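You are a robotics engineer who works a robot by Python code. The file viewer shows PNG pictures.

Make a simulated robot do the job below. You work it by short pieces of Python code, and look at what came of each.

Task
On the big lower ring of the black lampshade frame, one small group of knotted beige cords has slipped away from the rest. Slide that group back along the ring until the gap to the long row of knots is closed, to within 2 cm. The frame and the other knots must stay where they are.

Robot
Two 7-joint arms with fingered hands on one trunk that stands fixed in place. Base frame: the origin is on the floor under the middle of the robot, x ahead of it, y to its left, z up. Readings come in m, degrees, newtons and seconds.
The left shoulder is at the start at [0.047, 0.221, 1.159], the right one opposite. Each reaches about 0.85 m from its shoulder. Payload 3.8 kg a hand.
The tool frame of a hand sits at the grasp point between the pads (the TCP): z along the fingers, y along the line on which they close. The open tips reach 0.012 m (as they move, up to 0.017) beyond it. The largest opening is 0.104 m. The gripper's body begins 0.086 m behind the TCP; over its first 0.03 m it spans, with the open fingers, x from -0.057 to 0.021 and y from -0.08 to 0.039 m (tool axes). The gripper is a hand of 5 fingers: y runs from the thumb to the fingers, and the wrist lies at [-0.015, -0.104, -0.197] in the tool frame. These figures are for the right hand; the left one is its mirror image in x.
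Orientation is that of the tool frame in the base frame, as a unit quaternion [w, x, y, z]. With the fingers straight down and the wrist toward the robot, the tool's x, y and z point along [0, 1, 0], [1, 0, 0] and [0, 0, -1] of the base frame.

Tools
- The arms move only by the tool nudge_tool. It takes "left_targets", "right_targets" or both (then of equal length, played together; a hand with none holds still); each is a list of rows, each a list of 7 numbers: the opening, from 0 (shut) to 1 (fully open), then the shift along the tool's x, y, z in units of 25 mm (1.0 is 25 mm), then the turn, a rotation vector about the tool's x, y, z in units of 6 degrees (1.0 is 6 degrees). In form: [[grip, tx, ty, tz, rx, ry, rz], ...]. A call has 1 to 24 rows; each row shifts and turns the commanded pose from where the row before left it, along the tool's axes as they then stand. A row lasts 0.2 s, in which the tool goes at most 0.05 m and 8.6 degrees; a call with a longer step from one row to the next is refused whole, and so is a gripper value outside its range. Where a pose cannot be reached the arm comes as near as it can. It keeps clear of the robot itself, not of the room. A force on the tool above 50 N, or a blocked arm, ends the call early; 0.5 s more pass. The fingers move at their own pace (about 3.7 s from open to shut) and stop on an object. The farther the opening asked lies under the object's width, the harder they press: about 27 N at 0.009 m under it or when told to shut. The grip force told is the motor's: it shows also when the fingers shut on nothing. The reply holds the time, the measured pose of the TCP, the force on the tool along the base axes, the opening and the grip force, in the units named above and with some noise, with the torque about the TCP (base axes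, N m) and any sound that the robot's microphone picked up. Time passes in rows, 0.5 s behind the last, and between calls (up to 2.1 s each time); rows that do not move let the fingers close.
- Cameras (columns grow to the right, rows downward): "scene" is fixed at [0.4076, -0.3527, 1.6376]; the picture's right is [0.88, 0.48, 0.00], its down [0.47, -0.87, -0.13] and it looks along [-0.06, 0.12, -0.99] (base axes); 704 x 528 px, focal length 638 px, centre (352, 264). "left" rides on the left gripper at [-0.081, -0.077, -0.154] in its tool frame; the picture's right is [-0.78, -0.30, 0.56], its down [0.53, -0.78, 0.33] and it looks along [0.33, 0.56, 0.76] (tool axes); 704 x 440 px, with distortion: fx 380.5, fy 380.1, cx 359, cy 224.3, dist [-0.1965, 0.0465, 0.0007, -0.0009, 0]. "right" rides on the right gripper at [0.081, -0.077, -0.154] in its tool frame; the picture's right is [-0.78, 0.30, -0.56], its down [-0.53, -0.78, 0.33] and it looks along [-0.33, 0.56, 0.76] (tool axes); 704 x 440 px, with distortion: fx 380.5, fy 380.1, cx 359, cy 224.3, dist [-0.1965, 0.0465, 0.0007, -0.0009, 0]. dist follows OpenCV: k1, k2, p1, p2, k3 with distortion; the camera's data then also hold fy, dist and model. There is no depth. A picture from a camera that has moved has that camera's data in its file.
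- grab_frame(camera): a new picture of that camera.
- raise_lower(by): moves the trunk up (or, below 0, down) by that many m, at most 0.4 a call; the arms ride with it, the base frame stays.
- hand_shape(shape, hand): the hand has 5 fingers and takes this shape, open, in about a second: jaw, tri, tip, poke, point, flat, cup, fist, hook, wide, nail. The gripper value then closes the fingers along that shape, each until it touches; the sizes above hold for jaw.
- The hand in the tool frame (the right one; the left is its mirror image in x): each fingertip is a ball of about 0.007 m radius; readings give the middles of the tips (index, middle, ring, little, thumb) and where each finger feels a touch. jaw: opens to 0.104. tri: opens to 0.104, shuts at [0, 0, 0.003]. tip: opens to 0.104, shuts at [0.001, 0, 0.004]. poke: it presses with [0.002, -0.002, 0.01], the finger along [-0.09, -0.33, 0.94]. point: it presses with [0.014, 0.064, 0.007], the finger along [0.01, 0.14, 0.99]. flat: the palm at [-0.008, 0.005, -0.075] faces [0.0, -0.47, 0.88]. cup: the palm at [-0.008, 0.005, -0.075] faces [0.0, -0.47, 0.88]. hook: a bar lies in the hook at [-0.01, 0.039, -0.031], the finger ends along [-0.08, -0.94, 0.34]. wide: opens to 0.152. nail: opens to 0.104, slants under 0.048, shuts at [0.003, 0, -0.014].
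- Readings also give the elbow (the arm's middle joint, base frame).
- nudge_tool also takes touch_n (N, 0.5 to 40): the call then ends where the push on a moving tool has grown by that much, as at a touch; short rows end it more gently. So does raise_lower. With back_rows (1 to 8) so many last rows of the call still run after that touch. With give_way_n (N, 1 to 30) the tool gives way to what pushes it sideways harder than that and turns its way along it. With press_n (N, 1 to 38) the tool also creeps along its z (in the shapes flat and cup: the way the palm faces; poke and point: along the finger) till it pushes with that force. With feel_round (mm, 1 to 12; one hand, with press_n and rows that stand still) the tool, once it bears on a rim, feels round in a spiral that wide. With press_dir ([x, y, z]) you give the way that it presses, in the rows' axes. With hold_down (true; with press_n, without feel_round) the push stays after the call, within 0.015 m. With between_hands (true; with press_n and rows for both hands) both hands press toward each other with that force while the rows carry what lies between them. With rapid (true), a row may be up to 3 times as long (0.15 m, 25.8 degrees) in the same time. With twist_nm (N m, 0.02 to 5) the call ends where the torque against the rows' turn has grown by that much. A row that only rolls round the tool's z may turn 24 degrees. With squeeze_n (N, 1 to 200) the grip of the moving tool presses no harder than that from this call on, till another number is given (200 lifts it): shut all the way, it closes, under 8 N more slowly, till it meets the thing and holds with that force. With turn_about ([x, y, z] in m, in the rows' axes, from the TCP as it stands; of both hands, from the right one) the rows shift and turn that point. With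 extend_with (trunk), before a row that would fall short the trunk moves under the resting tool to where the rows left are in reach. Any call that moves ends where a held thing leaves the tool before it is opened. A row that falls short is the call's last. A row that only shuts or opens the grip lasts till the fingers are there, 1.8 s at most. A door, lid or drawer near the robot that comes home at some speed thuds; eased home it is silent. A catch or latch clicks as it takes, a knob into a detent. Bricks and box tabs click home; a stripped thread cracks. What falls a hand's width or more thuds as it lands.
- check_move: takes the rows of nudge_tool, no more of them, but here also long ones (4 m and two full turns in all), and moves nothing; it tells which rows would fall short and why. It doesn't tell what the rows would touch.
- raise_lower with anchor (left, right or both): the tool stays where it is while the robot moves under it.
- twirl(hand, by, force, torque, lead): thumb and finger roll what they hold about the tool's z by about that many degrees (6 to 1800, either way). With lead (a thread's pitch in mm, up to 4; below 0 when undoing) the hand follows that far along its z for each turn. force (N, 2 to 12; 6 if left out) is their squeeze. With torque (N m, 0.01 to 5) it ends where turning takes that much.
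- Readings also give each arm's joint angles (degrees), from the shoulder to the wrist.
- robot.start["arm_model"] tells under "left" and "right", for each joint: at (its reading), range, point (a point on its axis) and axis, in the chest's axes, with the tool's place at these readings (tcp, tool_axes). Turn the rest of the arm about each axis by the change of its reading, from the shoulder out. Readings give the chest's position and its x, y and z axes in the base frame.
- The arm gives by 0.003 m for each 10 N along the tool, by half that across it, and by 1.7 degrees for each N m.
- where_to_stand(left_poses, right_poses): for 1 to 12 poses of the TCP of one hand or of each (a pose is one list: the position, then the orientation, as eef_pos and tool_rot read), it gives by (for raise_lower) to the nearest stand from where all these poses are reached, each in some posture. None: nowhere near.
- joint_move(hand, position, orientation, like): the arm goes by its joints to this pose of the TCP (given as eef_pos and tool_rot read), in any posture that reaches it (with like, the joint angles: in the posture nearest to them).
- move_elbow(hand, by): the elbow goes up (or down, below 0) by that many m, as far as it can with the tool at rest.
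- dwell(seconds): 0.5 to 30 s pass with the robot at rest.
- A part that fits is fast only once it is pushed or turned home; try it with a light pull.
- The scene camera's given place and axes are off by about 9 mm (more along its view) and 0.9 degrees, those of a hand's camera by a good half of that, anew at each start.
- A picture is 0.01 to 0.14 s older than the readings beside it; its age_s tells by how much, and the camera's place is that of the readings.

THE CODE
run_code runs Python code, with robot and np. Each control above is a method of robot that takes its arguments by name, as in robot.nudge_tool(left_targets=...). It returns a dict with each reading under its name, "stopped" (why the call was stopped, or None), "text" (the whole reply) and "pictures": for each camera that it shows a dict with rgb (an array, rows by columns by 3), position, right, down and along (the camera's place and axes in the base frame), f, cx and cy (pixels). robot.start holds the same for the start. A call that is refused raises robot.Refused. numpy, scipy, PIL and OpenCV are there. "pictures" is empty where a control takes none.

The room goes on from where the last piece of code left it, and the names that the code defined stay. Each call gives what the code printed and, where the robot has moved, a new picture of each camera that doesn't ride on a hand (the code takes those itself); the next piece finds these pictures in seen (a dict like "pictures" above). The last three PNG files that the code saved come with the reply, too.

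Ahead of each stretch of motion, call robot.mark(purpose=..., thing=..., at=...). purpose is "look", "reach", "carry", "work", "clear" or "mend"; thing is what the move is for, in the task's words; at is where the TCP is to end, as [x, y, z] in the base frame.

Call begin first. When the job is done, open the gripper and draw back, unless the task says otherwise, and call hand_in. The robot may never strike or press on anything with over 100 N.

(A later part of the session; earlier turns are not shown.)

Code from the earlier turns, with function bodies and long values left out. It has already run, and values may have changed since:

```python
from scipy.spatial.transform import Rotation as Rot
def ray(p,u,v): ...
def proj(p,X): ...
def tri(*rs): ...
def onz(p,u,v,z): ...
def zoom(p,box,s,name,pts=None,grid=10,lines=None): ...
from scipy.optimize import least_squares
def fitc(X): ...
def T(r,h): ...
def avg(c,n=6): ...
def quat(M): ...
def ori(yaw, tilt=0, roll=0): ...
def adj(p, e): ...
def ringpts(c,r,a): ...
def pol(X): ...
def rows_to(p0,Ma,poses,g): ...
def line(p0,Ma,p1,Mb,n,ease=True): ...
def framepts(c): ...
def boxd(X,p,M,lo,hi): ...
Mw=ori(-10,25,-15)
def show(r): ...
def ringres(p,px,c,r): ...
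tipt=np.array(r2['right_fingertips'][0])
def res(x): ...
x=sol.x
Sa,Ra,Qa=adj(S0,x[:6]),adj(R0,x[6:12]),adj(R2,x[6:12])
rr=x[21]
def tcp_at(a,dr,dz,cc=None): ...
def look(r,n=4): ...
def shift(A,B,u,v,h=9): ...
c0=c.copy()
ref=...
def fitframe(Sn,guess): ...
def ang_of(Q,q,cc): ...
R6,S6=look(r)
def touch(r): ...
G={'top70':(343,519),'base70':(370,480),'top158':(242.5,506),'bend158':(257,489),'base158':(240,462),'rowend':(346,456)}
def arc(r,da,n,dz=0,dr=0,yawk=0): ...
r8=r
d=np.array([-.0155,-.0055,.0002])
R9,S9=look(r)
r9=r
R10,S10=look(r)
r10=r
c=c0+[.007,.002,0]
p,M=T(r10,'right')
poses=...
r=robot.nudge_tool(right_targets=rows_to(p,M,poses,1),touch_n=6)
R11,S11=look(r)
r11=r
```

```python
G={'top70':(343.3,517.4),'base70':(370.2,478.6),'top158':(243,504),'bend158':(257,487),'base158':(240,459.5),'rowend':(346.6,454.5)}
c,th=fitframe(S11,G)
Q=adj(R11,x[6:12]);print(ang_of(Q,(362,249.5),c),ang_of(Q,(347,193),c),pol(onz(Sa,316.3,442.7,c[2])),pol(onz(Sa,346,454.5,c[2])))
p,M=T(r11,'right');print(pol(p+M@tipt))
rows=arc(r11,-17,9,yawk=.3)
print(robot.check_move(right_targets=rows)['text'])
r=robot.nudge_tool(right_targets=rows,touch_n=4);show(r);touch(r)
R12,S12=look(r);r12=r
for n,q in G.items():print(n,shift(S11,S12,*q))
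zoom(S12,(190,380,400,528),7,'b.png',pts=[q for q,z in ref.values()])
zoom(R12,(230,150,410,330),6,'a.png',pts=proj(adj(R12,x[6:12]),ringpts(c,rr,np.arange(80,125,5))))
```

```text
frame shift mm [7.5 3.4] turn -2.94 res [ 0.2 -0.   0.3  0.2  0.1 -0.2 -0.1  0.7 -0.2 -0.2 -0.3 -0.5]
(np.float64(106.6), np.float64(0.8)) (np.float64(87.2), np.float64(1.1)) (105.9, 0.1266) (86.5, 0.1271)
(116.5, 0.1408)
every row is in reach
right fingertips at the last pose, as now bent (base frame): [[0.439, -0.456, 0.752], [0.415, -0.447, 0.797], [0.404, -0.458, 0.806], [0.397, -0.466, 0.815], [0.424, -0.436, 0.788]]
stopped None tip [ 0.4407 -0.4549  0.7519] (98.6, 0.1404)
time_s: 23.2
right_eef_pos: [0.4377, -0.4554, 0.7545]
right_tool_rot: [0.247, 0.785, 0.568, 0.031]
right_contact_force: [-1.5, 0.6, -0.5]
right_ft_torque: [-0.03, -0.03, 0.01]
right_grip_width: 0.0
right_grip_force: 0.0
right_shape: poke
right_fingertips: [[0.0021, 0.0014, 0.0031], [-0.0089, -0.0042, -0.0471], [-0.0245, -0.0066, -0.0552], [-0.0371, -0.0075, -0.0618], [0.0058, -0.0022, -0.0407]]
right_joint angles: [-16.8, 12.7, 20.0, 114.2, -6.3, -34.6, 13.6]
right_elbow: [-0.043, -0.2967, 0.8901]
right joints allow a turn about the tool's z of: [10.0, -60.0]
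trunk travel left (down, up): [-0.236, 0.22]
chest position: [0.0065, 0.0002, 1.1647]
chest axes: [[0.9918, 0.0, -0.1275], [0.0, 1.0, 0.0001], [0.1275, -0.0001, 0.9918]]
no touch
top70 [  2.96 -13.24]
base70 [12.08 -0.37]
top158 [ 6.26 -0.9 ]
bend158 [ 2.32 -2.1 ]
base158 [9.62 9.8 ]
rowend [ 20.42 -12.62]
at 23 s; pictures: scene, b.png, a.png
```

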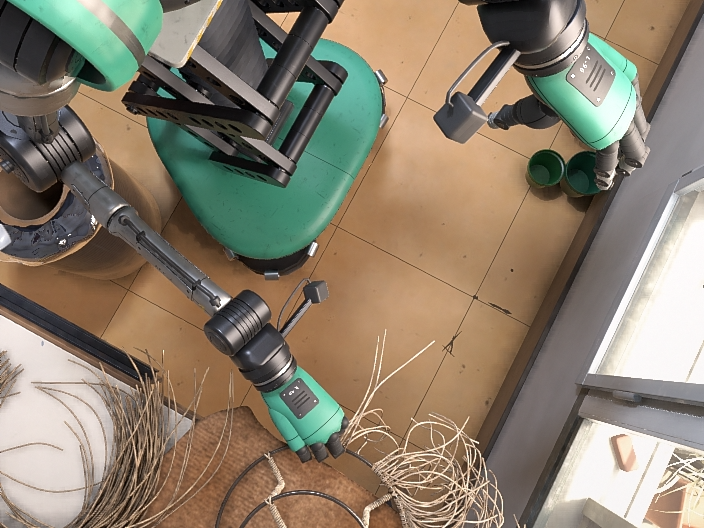

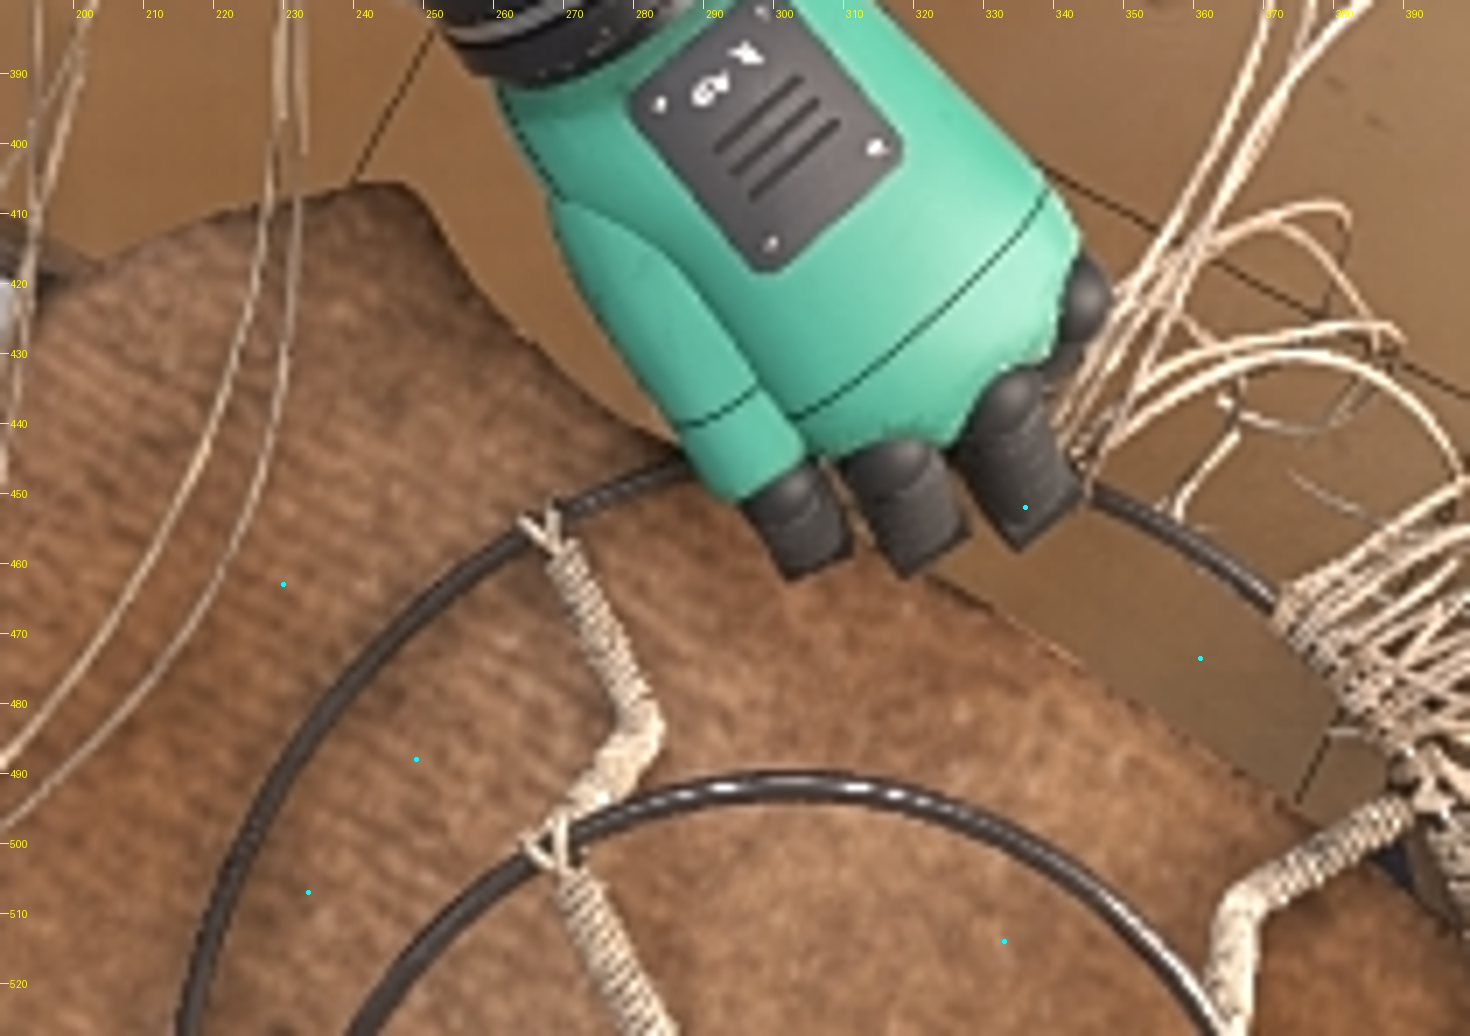

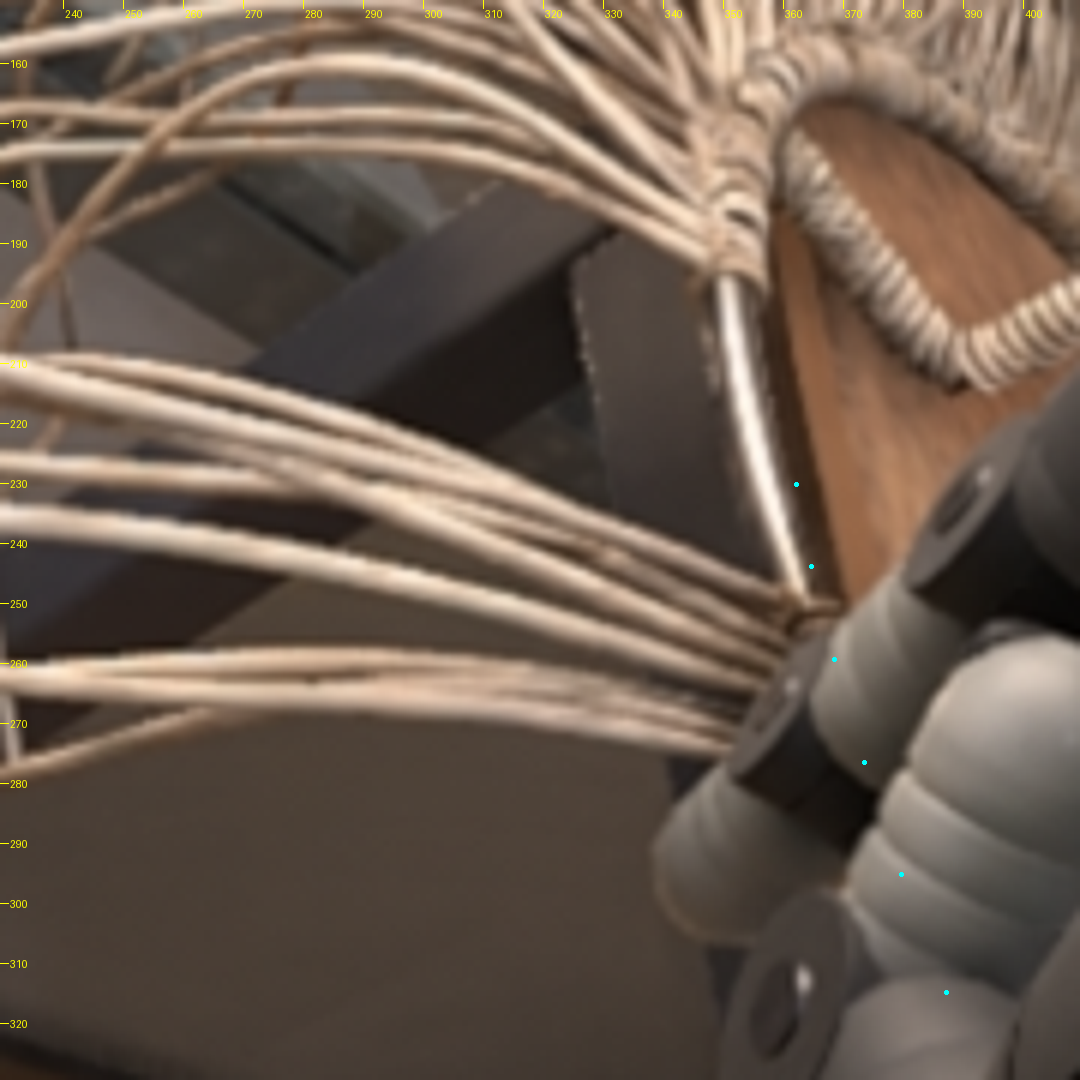

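```python
c11,th11=c.copy(),th
G={'base70':(392.5,491),'top158':(268,500),'bend158':(281,484),'base158':(267,454),'rowend':(372,467)}
c,th=fitframe(S12,G)
w=np.radians(th-th11);d=c-c11;print('ICR',(c+c11)[:2]/2+np.array([-d[1],d[0]])/w)
Q=adj(R12,x[6:12]);print(ang_of(Q,(363.5,249.5),c),ang_of(Q,(352,197.5),c),pol(onz(Sa,345.5,449.5,c[2])),pol(onz(Sa,371.5,466.5,c[2])))
p,M=T(r12,'right');print(pol(p+M@tipt))
zoom(R12,(0,0,704,440),2,'a.png',grid=50)
zoom(S12,(180,310,560,528),4,'b.png',grid=20)
L=avg('left',4);zoom(L,(540,0,704,380),3,'c.png',grid=20)
```

```text
frame shift mm [25.5  9. ] turn -11.97 res [ 0.4 -0.1  2.2 -0.7 -1.2  0.6 -0.7  0.4 -0.7 -0.2]
ICR [ 0.50604166 -0.70501251]
(np.float64(96.2), np.float64(1.7)) (np.float64(77.3), np.float64(1.8)) (96.2, 0.1274) (77.6, 0.1264)
(106.8, 0.1402)
at 23 s; pictures: a.png, b.png, c.png
```

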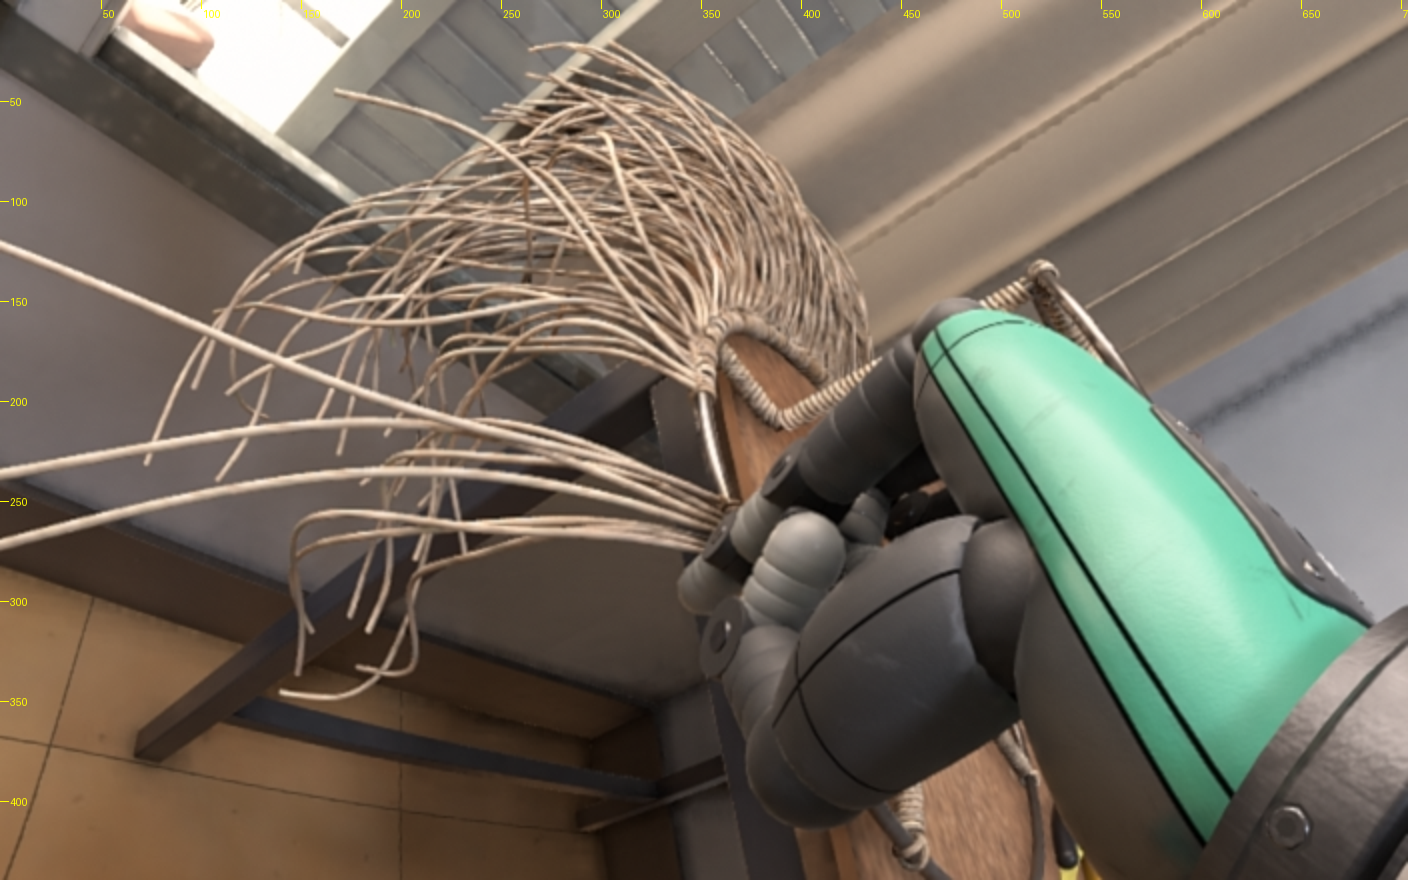

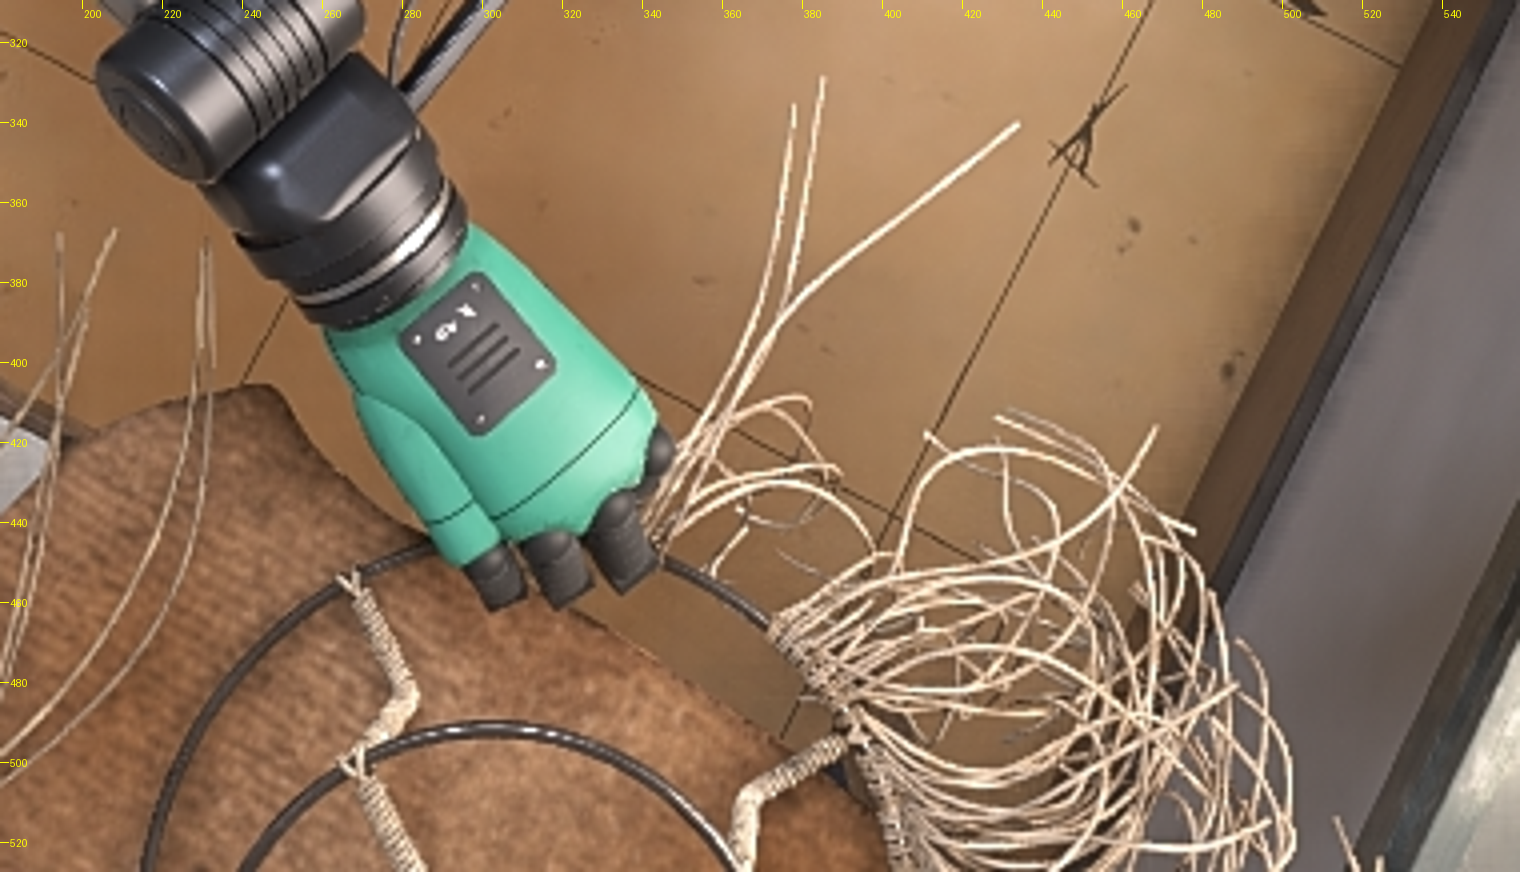

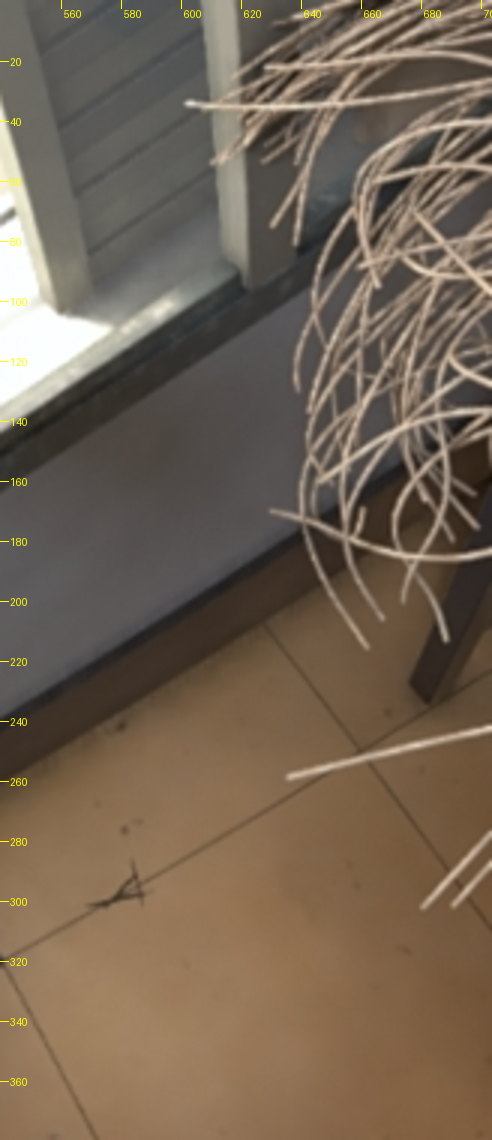

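```python
for n,a,b,q in [('long',(422.7,384.5),(252.5,185.5),(106.5,55.5))]:
    print(n,tri(ray(Sa,*a),ray(Ra,*b),ray(Qa,*q)))
def W(c,th,a,r,dz,t=0):
    a=np.radians(a+th);return np.array([c[0]+r*np.cos(a)+t*np.sin(a),c[1]+r*np.sin(a)-t*np.cos(a),c[2]+dz])
def grasp(A,B,a,b,roll):
    # thumb a->A, index b->B (index exact, thumb on the line)
    def f(v):
        u=ori(v[0],v[1],roll)@(b-a);return u/np.linalg.norm(u)-(B-A)/np.linalg.norm(B-A)
    v=least_squares(f,[-20,0]).x;M=ori(v[0],v[1],roll);return B-M@b,M,v
def framepts(c,th=0):
    o=[ringpts([c[0],c[1],c[2]+.107],.083,np.arange(0,360,3))]
    for a in [70+th,158+th]:
        for z in np.linspace(0,.107,20):o.append(ringpts([c[0],c[1],c[2]+z],.085,a))
    return np.vstack(o)
F=framepts(c,th)
p,M=T(r12,'right');ps=[]
for cc,tt,ath,t in [(c,th,124,.02),(c,th,120,.0105),(c,th,102,.0105),(c0,0,102,.0105)]:
    A=W(cc,tt,ath,rr+.0125,-.006);B=W(cc,tt,69.5,.111,.007,t);D=np.linalg.norm(B-A)
    pg,Mg,v=grasp(A,B,np.array([0,-D/2,.002]),np.array([.006,D/2,.003]),-35)
    print(A.round(3),B.round(3),D.round(4),pg.round(3),v.round(1),boxd(framepts(cc,tt),pg,Mg,[-.058,-.08,-.129],[.023,.041,-.05]),'cam',(pg+Mg@[.081,-.077,-.154]).round(3))
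    if not ps:ps.append((pg+[0.006,.02,.06],Mg))
    ps.append((pg,Mg))
print(robot.check_move(right_targets=rows_to(p,M,ps,1))['text'])
```

```text
long (array([ 0.52304593, -0.33606973,  0.71742367]), [0.00040881719280391277, 0.0006788993955862849, 0.0007563815646376971])
[ 0.427 -0.459  0.753] [ 0.556 -0.505  0.766] 0.1373 [ 0.491 -0.483  0.763] [-21.5   7.2] (np.float64(0.012), array([ 0.525, -0.516,  0.844])) cam [ 0.467 -0.307  0.833]
[ 0.436 -0.456  0.753] [ 0.548 -0.5    0.766] 0.1207 [ 0.491 -0.479  0.763] [-23.7   8.2] (np.float64(0.016), array([ 0.525, -0.516,  0.844])) cam [ 0.473 -0.302  0.831]
[ 0.479 -0.449  0.753] [ 0.548 -0.5    0.766] 0.0865 [ 0.512 -0.475  0.763] [-39.6  11.5] (np.float64(0.011), array([ 0.525, -0.516,  0.844])) cam [ 0.541 -0.297  0.826]
[ 0.425 -0.461  0.753] [ 0.503 -0.497  0.766] 0.0865 [ 0.463 -0.479  0.763] [-27.7  11.5] (np.float64(0.011), array([ 0.483, -0.517,  0.844])) cam [ 0.454 -0.3    0.826]
every row is in reach
right fingertips at the last pose, as now bent (base frame): [[0.464, -0.481, 0.76], [0.46, -0.457, 0.806], [0.451, -0.462, 0.821], [0.445, -0.465, 0.833], [0.468, -0.451, 0.793]]
at 23 s; pictures: scene
```

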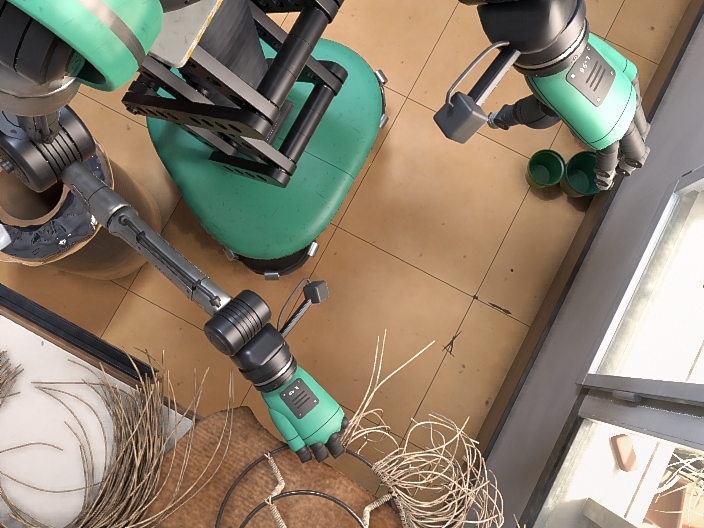

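```python
def graspB(cc,tt,aidx,a,b,roll=-33,t=.0105,rt=.112,dzt=.007,dri=.0135,dzi=-.005):
    A=W(cc,tt,157.7,rt,dzt,t);B=W(cc,tt,aidx,rr+dri,dzi);D=np.linalg.norm(B-A)
    if a is None:a,b=np.array([0,-D/2,.002]),np.array([.004,D/2,.003])
    def f(v):
        u=ori(v[0],v[1],roll)@(b-a);return u/np.linalg.norm(u)-(B-A)/D
    v=least_squares(f,[50,0]).x;M=ori(v[0],v[1],roll);return A-M@a,M,v,D,A,B
p,M=T(r12,'right');ps=[]
for cc,tt,ai,t in [(c,th,122.5,.016),(c,th,119.5,.0105),(c,th,102,.0105),(c0,0,102,.0105)]:
    pg,Mg,v,D,A,B=graspB(cc,tt,ai,None,None,t=t)
    print(A.round(3),B.round(3),D.round(4),pg.round(3),v.round(1),boxd(framepts(cc,tt),pg,Mg,[-.058,-.02,-.129],[.023,.041,-.04]),boxd(framepts(cc,tt),pg,Mg,[-.058,-.08,-.129],[.023,.041,-.086]),'cam',(pg+Mg@[.081,-.077,-.154]).round(3),'wrist',(pg+Mg@[-.015,-.104,-.197]).round(3),'idx dir',Mg[:,2].round(2))
    if not ps:ps.append((pg+[-0.008,.006,.045],Mg))
    ps.append((pg,Mg))
print(robot.check_move(right_targets=rows_to(p,M,ps,1))['text'])
```

```text
[ 0.396 -0.512  0.766] [ 0.43  -0.457  0.754] 0.0659 [ 0.414 -0.484  0.763] [55.5 -7.9] (np.float64(0.029), array([ 0.434, -0.519,  0.866])) (np.float64(0.028), array([ 0.409, -0.541,  0.866])) cam [ 0.252 -0.451  0.858] wrist [ 0.291 -0.496  0.949] idx dir [ 0.38 -0.4  -0.83]
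[ 0.393 -0.516  0.766] [ 0.437 -0.455  0.754] 0.0771 [ 0.416 -0.485  0.763] [52.2 -6.7] (np.float64(0.027), array([ 0.434, -0.519,  0.866])) (np.float64(0.028), array([ 0.409, -0.541,  0.866])) cam [ 0.255 -0.445  0.857] wrist [ 0.29  -0.493  0.948] idx dir [ 0.37 -0.41 -0.83]
[ 0.393 -0.516  0.766] [ 0.479 -0.448  0.754] 0.111 [ 0.437 -0.482  0.763] [36.8 -4.7] (np.float64(0.021), array([ 0.442, -0.514,  0.866])) (np.float64(0.026), array([ 0.431, -0.521,  0.866])) cam [ 0.29  -0.403  0.854] wrist [ 0.308 -0.46   0.945] idx dir [ 0.27 -0.48 -0.84]
[ 0.354 -0.545  0.766] [ 0.425 -0.46   0.754] 0.111 [ 0.39  -0.503  0.763] [48.8 -4.7] (np.float64(0.021), array([ 0.402, -0.533,  0.866])) (np.float64(0.026), array([ 0.392, -0.542,  0.866])) cam [ 0.23  -0.455  0.854] wrist [ 0.26  -0.508  0.945] idx dir [ 0.37 -0.41 -0.84]
every row is in reach
right fingertips at the last pose, as now bent (base frame): [[0.39, -0.503, 0.76], [0.376, -0.491, 0.808], [0.382, -0.499, 0.824], [0.386, -0.503, 0.836], [0.369, -0.485, 0.795]]
at 23 s; pictures: scene
```

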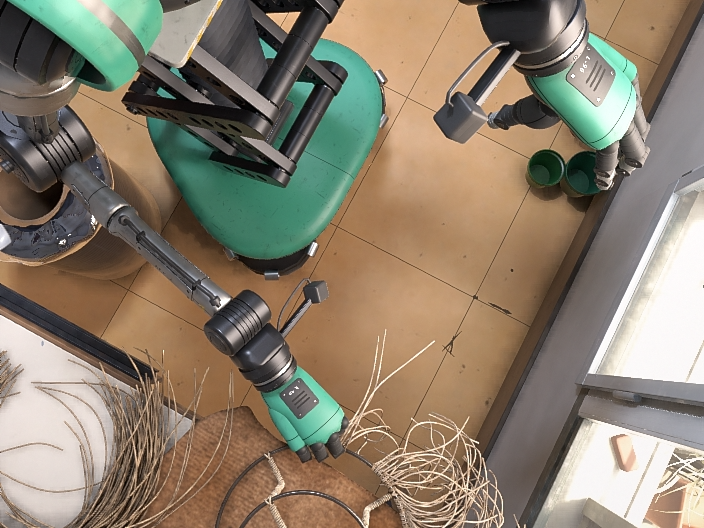

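```python
pg,Mg,v,D,A,B=graspB(c,th,122.5,None,None,roll=-31,t=.016)
ph=pg+[-0.006,.006,.04]
p,M=T(r12,'right')
from scipy.interpolate import CubicSpline
n=15
cs=CubicSpline([0,1,3,7,n],[p,p+[-.003,0,.003],p+[-.008,.001,.02],p+[-.018,-.005,.047],ph],bc_type=((1,np.zeros(3)),(1,np.zeros(3))))
rv=Rot.from_matrix(M.T@Mg).as_rotvec();poses=[]
for i in range(1,n+1):
    s=max(0,(i-2)/(n-2));s=.5*s+.5*(3*s*s-2*s**3)
    poses.append((cs(i),M@Rot.from_rotvec(rv*s).as_matrix()))
F=framepts(c,th)
cl=[boxd(F,q,N,[-.058,-.055,-.129],[.023,.041,-.03])[0] for q,N in poses];print(np.round(cl,3));print(np.round([q for q,N in poses],3))
print('cam',np.round([q+N@[.081,-.077,-.154] for q,N in poses],3)[::3])
print('loose cord tip',tri(ray(Sa,230,370),ray(Ra,248,417)))
rows=rows_to(p,M,poses,1);t=robot.check_move(right_targets=rows)['text'];print(t)
if min(cl)>.012 and 'every row' in t:
    robot.mark(purpose='mend',thing='strut of the lampshade frame and the group of knotted cords',at=[float(v) for v in pg])
    r=robot.nudge_tool(right_targets=rows);show(r)
    if not r['stopped']:
        r=robot.hand_shape(shape='tip',hand='right');show(r)
    R13,S13=look(r);r13=r
    for n_,q in G.items():print(n_,shift(S12,S13,*q))
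    zoom(S13,(200,380,420,528),7,'b.png')
    p,M=T(r,'right')
    zoom(R13,(0,0,704,440),2,'a.png',grid=50,pts=proj(adj(R13,x[6:12]),np.vstack([p+np.array(r['right_fingertips'])@M.T,ringpts(c,rr,np.arange(70,200,5))])))
```

```text
[0.031 0.029 0.025 0.021 0.018 0.016 0.016 0.018 0.019 0.019 0.017 0.014
 0.01  0.005 0.004]
[[ 0.435 -0.455  0.758]
 [ 0.432 -0.455  0.765]
 [ 0.43  -0.454  0.774]
 [ 0.427 -0.455  0.783]
 [ 0.425 -0.456  0.791]
 [ 0.422 -0.458  0.797]
 [ 0.42  -0.46   0.802]
 [ 0.417 -0.463  0.804]
 [ 0.415 -0.466  0.806]
 [ 0.413 -0.469  0.806]
 [ 0.411 -0.472  0.806]
 [ 0.41  -0.474  0.805]
 [ 0.409 -0.476  0.804]
 [ 0.408 -0.478  0.804]
 [ 0.408 -0.478  0.803]]
cam [[ 0.345 -0.31   0.841]
 [ 0.325 -0.317  0.864]
 [ 0.29  -0.346  0.88 ]
 [ 0.262 -0.389  0.89 ]
 [ 0.25  -0.43   0.899]]
loose cord tip (array([ 0.2763189 , -0.44288291,  0.74741515]), [0.000985750343503962, 0.0009857503435038856])
every row is in reach
right fingertips at the last pose, as now bent (base frame): [[0.408, -0.479, 0.8], [0.395, -0.468, 0.849], [0.403, -0.474, 0.864], [0.408, -0.477, 0.876], [0.387, -0.463, 0.836]]
at 23 s; pictures: scene
```

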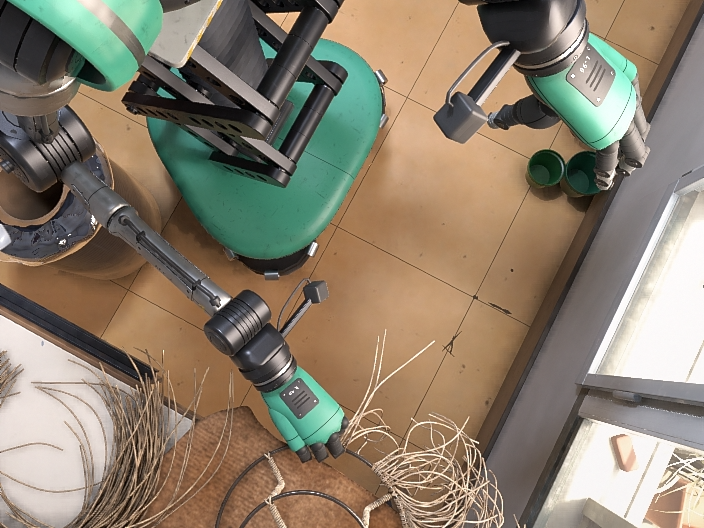

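```python
ph=pg+[-0.019,.021,.04]
p,M=T(r12,'right')
cs=CubicSpline([0,1,3,7,n],[p,p+[-.003,0,.003],p+[-.009,.001,.02],p+[-.023,.002,.046],ph],bc_type=((1,np.zeros(3)),(1,np.zeros(3))))
poses=[(cs(i+1),N) for i,(q,N) in enumerate(poses)]
cl=[boxd(F,q,N,[-.058,-.055,-.129],[.023,.041,-.03])[0] for q,N in poses];print(np.round(cl,3))
rows=rows_to(p,M,poses,1);t=robot.check_move(right_targets=rows)['text'];print(t)
if min(cl)>.012 and 'every row' in t:
    robot.mark(purpose='mend',thing='strut of the lampshade frame and the group of knotted cords',at=[float(v) for v in pg])
    r=robot.nudge_tool(right_targets=rows);show(r)
    if not r['stopped']:
        r=robot.hand_shape(shape='tip',hand='right');show(r)
    R13,S13=look(r);r13=r
    for n_,q in G.items():print(n_,shift(S12,S13,*q))
    zoom(S13,(200,380,420,528),7,'b.png')
    p,M=T(r,'right')
    zoom(R13,(0,0,704,440),2,'a.png',grid=50,pts=proj(adj(R13,x[6:12]),np.vstack([p+np.array(r['right_fingertips'])@M.T,ringpts(c,rr,np.arange(70,200,5))])))
```

```text
[0.031 0.029 0.025 0.022 0.021 0.021 0.024 0.029 0.032 0.034 0.034 0.032
 0.028 0.025 0.023]
every row is in reach
right fingertips at the last pose, as now bent (base frame): [[0.395, -0.463, 0.8], [0.382, -0.453, 0.849], [0.39, -0.459, 0.864], [0.396, -0.462, 0.876], [0.374, -0.448, 0.836]]
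stopped None tip [ 0.3929 -0.4643  0.7994] (125.0, 0.1512)
time_s: 26.9
right_eef_pos: [0.394, -0.4644, 0.8036]
right_tool_rot: [0.234, 0.272, 0.922, -0.144]
right_contact_force: [0.9, 0.3, 0.2]
right_ft_torque: [0.01, 0.01, 0.02]
right_grip_width: 0.0
right_grip_force: 0.1
right_shape: poke
right_fingertips: [[0.003, 0.0, 0.0031], [-0.0089, -0.0042, -0.0471], [-0.0245, -0.0066, -0.0552], [-0.0371, -0.0075, -0.0618], [0.0058, -0.0022, -0.0407]]
right_joint angles: [-57.6, 65.8, 43.1, 115.6, 78.3, -33.6, -64.2]
right_elbow: [-0.0382, -0.499, 1.098]
right joints allow a turn about the tool's z of: [80.0, -230.0]
trunk travel left (down, up): [-0.236, 0.22]
chest position: [0.0081, -0.0, 1.164]
chest axes: [[0.9917, 0.0, -0.1285], [0.0, 1.0, 0.0001], [0.1285, -0.0001, 0.9917]]
stopped None tip [ 0.4269 -0.4202  0.7924] (107.4, 0.176)
time_s: 27.8
right_eef_pos: [0.395, -0.4629, 0.8037]
right_tool_rot: [0.234, 0.272, 0.922, -0.144]
right_contact_force: [-0.1, -0.1, -0.4]
right_ft_torque: [0.01, -0.04, 0.0]
right_grip_width: 0.0939
right_grip_force: 0.0
right_shape: tip
right_fingertips: [[0.0006, 0.0543, 0.0041], [-0.0089, -0.0042, -0.0471], [-0.0245, -0.0066, -0.0552], [-0.0373, -0.0089, -0.0616], [0.0014, -0.057, 0.0024]]
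right_joint angles: [-57.6, 65.8, 43.2, 115.7, 78.1, -33.6, -64.0]
right_elbow: [-0.0382, -0.499, 1.098]
trunk travel left (down, up): [-0.236, 0.22]
chest position: [0.008, -0.0, 1.164]
chest axes: [[0.9917, 0.0, -0.1284], [0.0, 1.0, 0.0001], [0.1284, -0.0001, 0.9917]]
base70 [-0.23 -0.38]
top158 [-0.37 -0.15]
bend158 [-0.29 -0.17]
base158 [-0.13  0.28]
rowend [-0.33 -0.36]
at 28 s; pictures: scene, b.png, a.png
```

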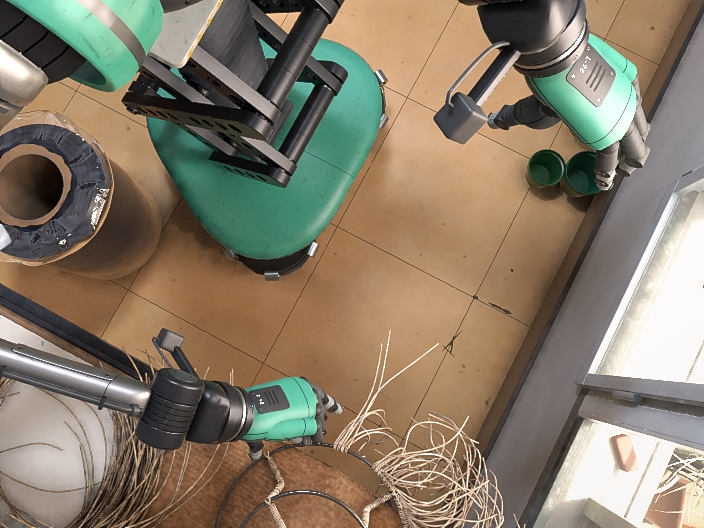

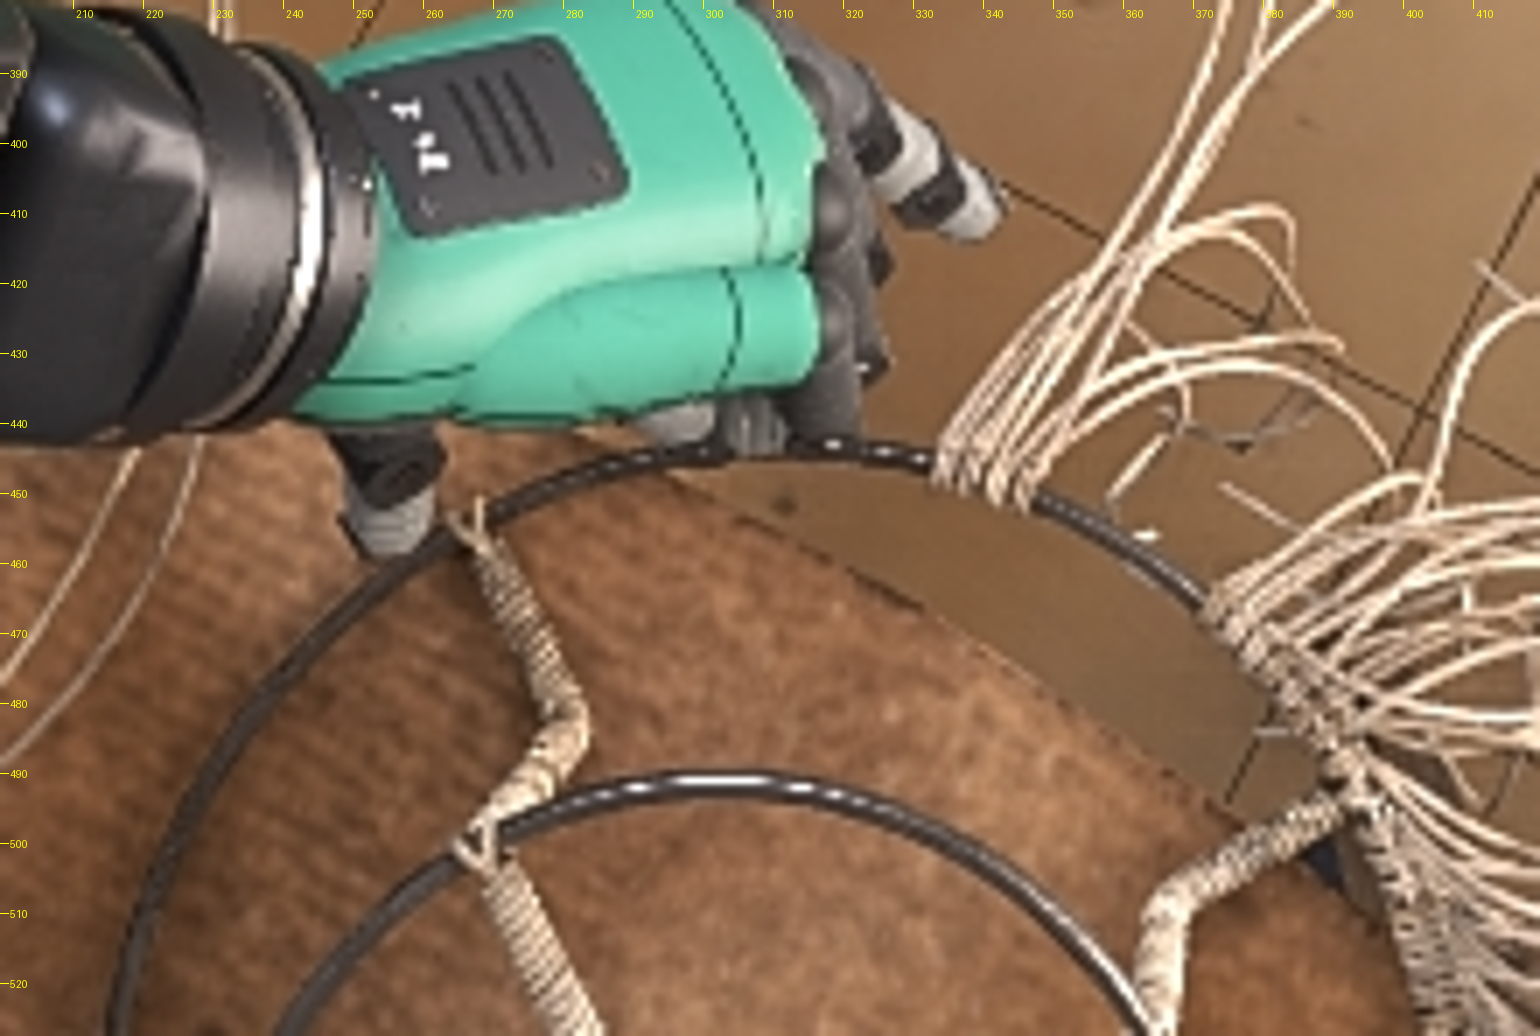

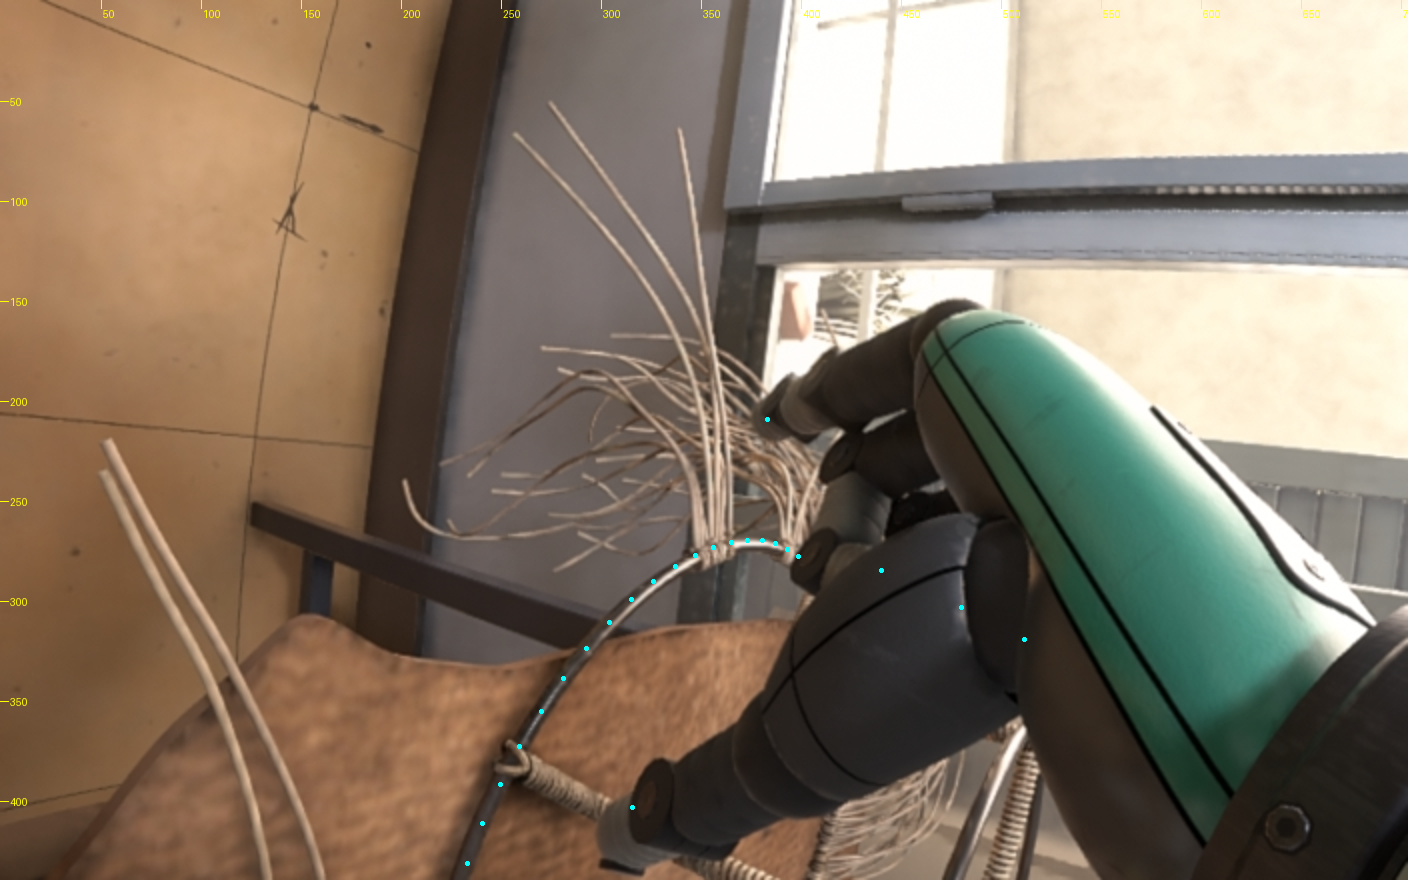

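```python
G={'base70':(392,491.5),'top158':(267.7,500),'bend158':(280.7,483.8),'base158':(267,454.3),'rowend':(371.7,466.7)}
c,th=fitframe(S13,G)
Q=adj(R13,x[6:12])
print([pol(onz(Sa,*q,c[2])) for q in [(332,446.3),(346.5,451),(371.3,466.5)]],[ang_of(Q,q,c) for q in [(350,278),(365,272),(391,274)]])
Xj=onz(Q,255.5,380.5,.7591);print('junction',Xj,pol(Xj),W(c,th,157.7,rr,0),pol(onz(Q,295,402,.7605)))
pg,Mg,v,D,A,B=graspB(c,th,122.5,None,None,roll=-31,t=.016);print(pg,v,D,A,B)
p,M=T(r13,'right')
g0=(D-.0145)/.104
r=robot.nudge_tool(right_targets=rows_to(p,M,line(p,M,pg+[-.001,.002,.013],Mg,12),g0),touch_n=4);show(r);touch(r)
def look2(r):
    Rn=avg('right',4);Sn=avg('scene',4);p,M=T(r,'right');ft=np.array(r['right_fingertips']);tp=p+ft@M.T
    a=np.radians(157.7+th);d=tp[4]-c
    print('thumb',tp[4].round(4),'along strut %.4f ahead of it %.4f dz %.4f'%(d[0]*np.cos(a)+d[1]*np.sin(a),d[0]*np.sin(a)-d[1]*np.cos(a),d[2]),'| index',tp[0].round(4),'frame angle %.1f dr %.4f dz %.4f'%(pol(tp[0])[0]-th,pol(tp[0])[1]-rr,tp[0][2]-c[2]))
    pts=np.vstack([tp[[0,4]],ringpts(c,rr,np.arange(70,200,5)),[W(c,th,157.7,q,.001) for q in (.09,.1,.11,.12)]])
    zoom(Rn,(230,170,480,440),4,'a.png',pts=proj(adj(Rn,x[6:12]),pts),grid=20)
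    zoom(Sn,(200,380,420,528),7,'b.png',pts=[q for q,z in ref.values()])
    return Rn,Sn
R14,S14=look2(r);r14=r
```

```text
frame shift mm [25.3  9.1] turn -11.84 res [ 0.6 -0.1  2.2 -0.6 -1.  -0.  -1.2  0.7 -0.6  0.1]
[(104.6, 0.1258), (95.3, 0.126), (77.6, 0.1262)] [(np.float64(103.9), np.float64(2.4)), (np.float64(95.2), np.float64(1.5)), (np.float64(76.6), np.float64(1.2))]
junction [ 0.3734734  -0.51933454  0.7591    ] (147.0, 0.1262) [ 0.37455358 -0.51697787  0.75911223] (147.4, 0.0875)
[ 0.41341729 -0.48426216  0.7632429 ] [55.50662549 -7.96402709] 0.06592697860858922 [ 0.39564422 -0.51194748  0.76611223] [ 0.42992203 -0.45692568  0.75411223]
stopped None tip [ 0.4317 -0.4585  0.7675] (110.2, 0.138)
time_s: 31.2
right_eef_pos: [0.4123, -0.4834, 0.7761]
right_tool_rot: [0.234, 0.269, 0.923, -0.143]
right_contact_force: [-1.1, -0.2, -0.2]
right_ft_torque: [0.0, -0.03, -0.02]
right_grip_width: 0.0499
right_grip_force: 0.0
right_shape: tip
right_fingertips: [[0.0006, 0.0324, 0.0045], [-0.0089, -0.0042, -0.0471], [-0.0245, -0.0066, -0.0552], [-0.0366, -0.0078, -0.0619], [-0.0001, -0.034, 0.0025]]
right_joint angles: [-44.3, 67.1, 29.9, 106.7, 82.1, -32.9, -71.7]
right_elbow: [-0.0155, -0.4948, 1.0793]
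right joints allow a turn about the tool's z of: [80.0, -230.0]
trunk travel left (down, up): [-0.236, 0.22]
chest position: [0.008, -0.0, 1.1641]
chest axes: [[0.9917, 0.0, -0.1282], [0.0, 1.0, 0.0001], [0.1282, -0.0001, 0.9917]]
no touch
thumb [ 0.3941 -0.5121  0.7787] along strut 0.1132 ahead of it 0.0150 dz 0.0196 | index [ 0.4317 -0.4585  0.7675] frame angle 122.0 dr 0.0114 dz 0.0084
at 31 s; pictures: scene, a.png, b.png
```

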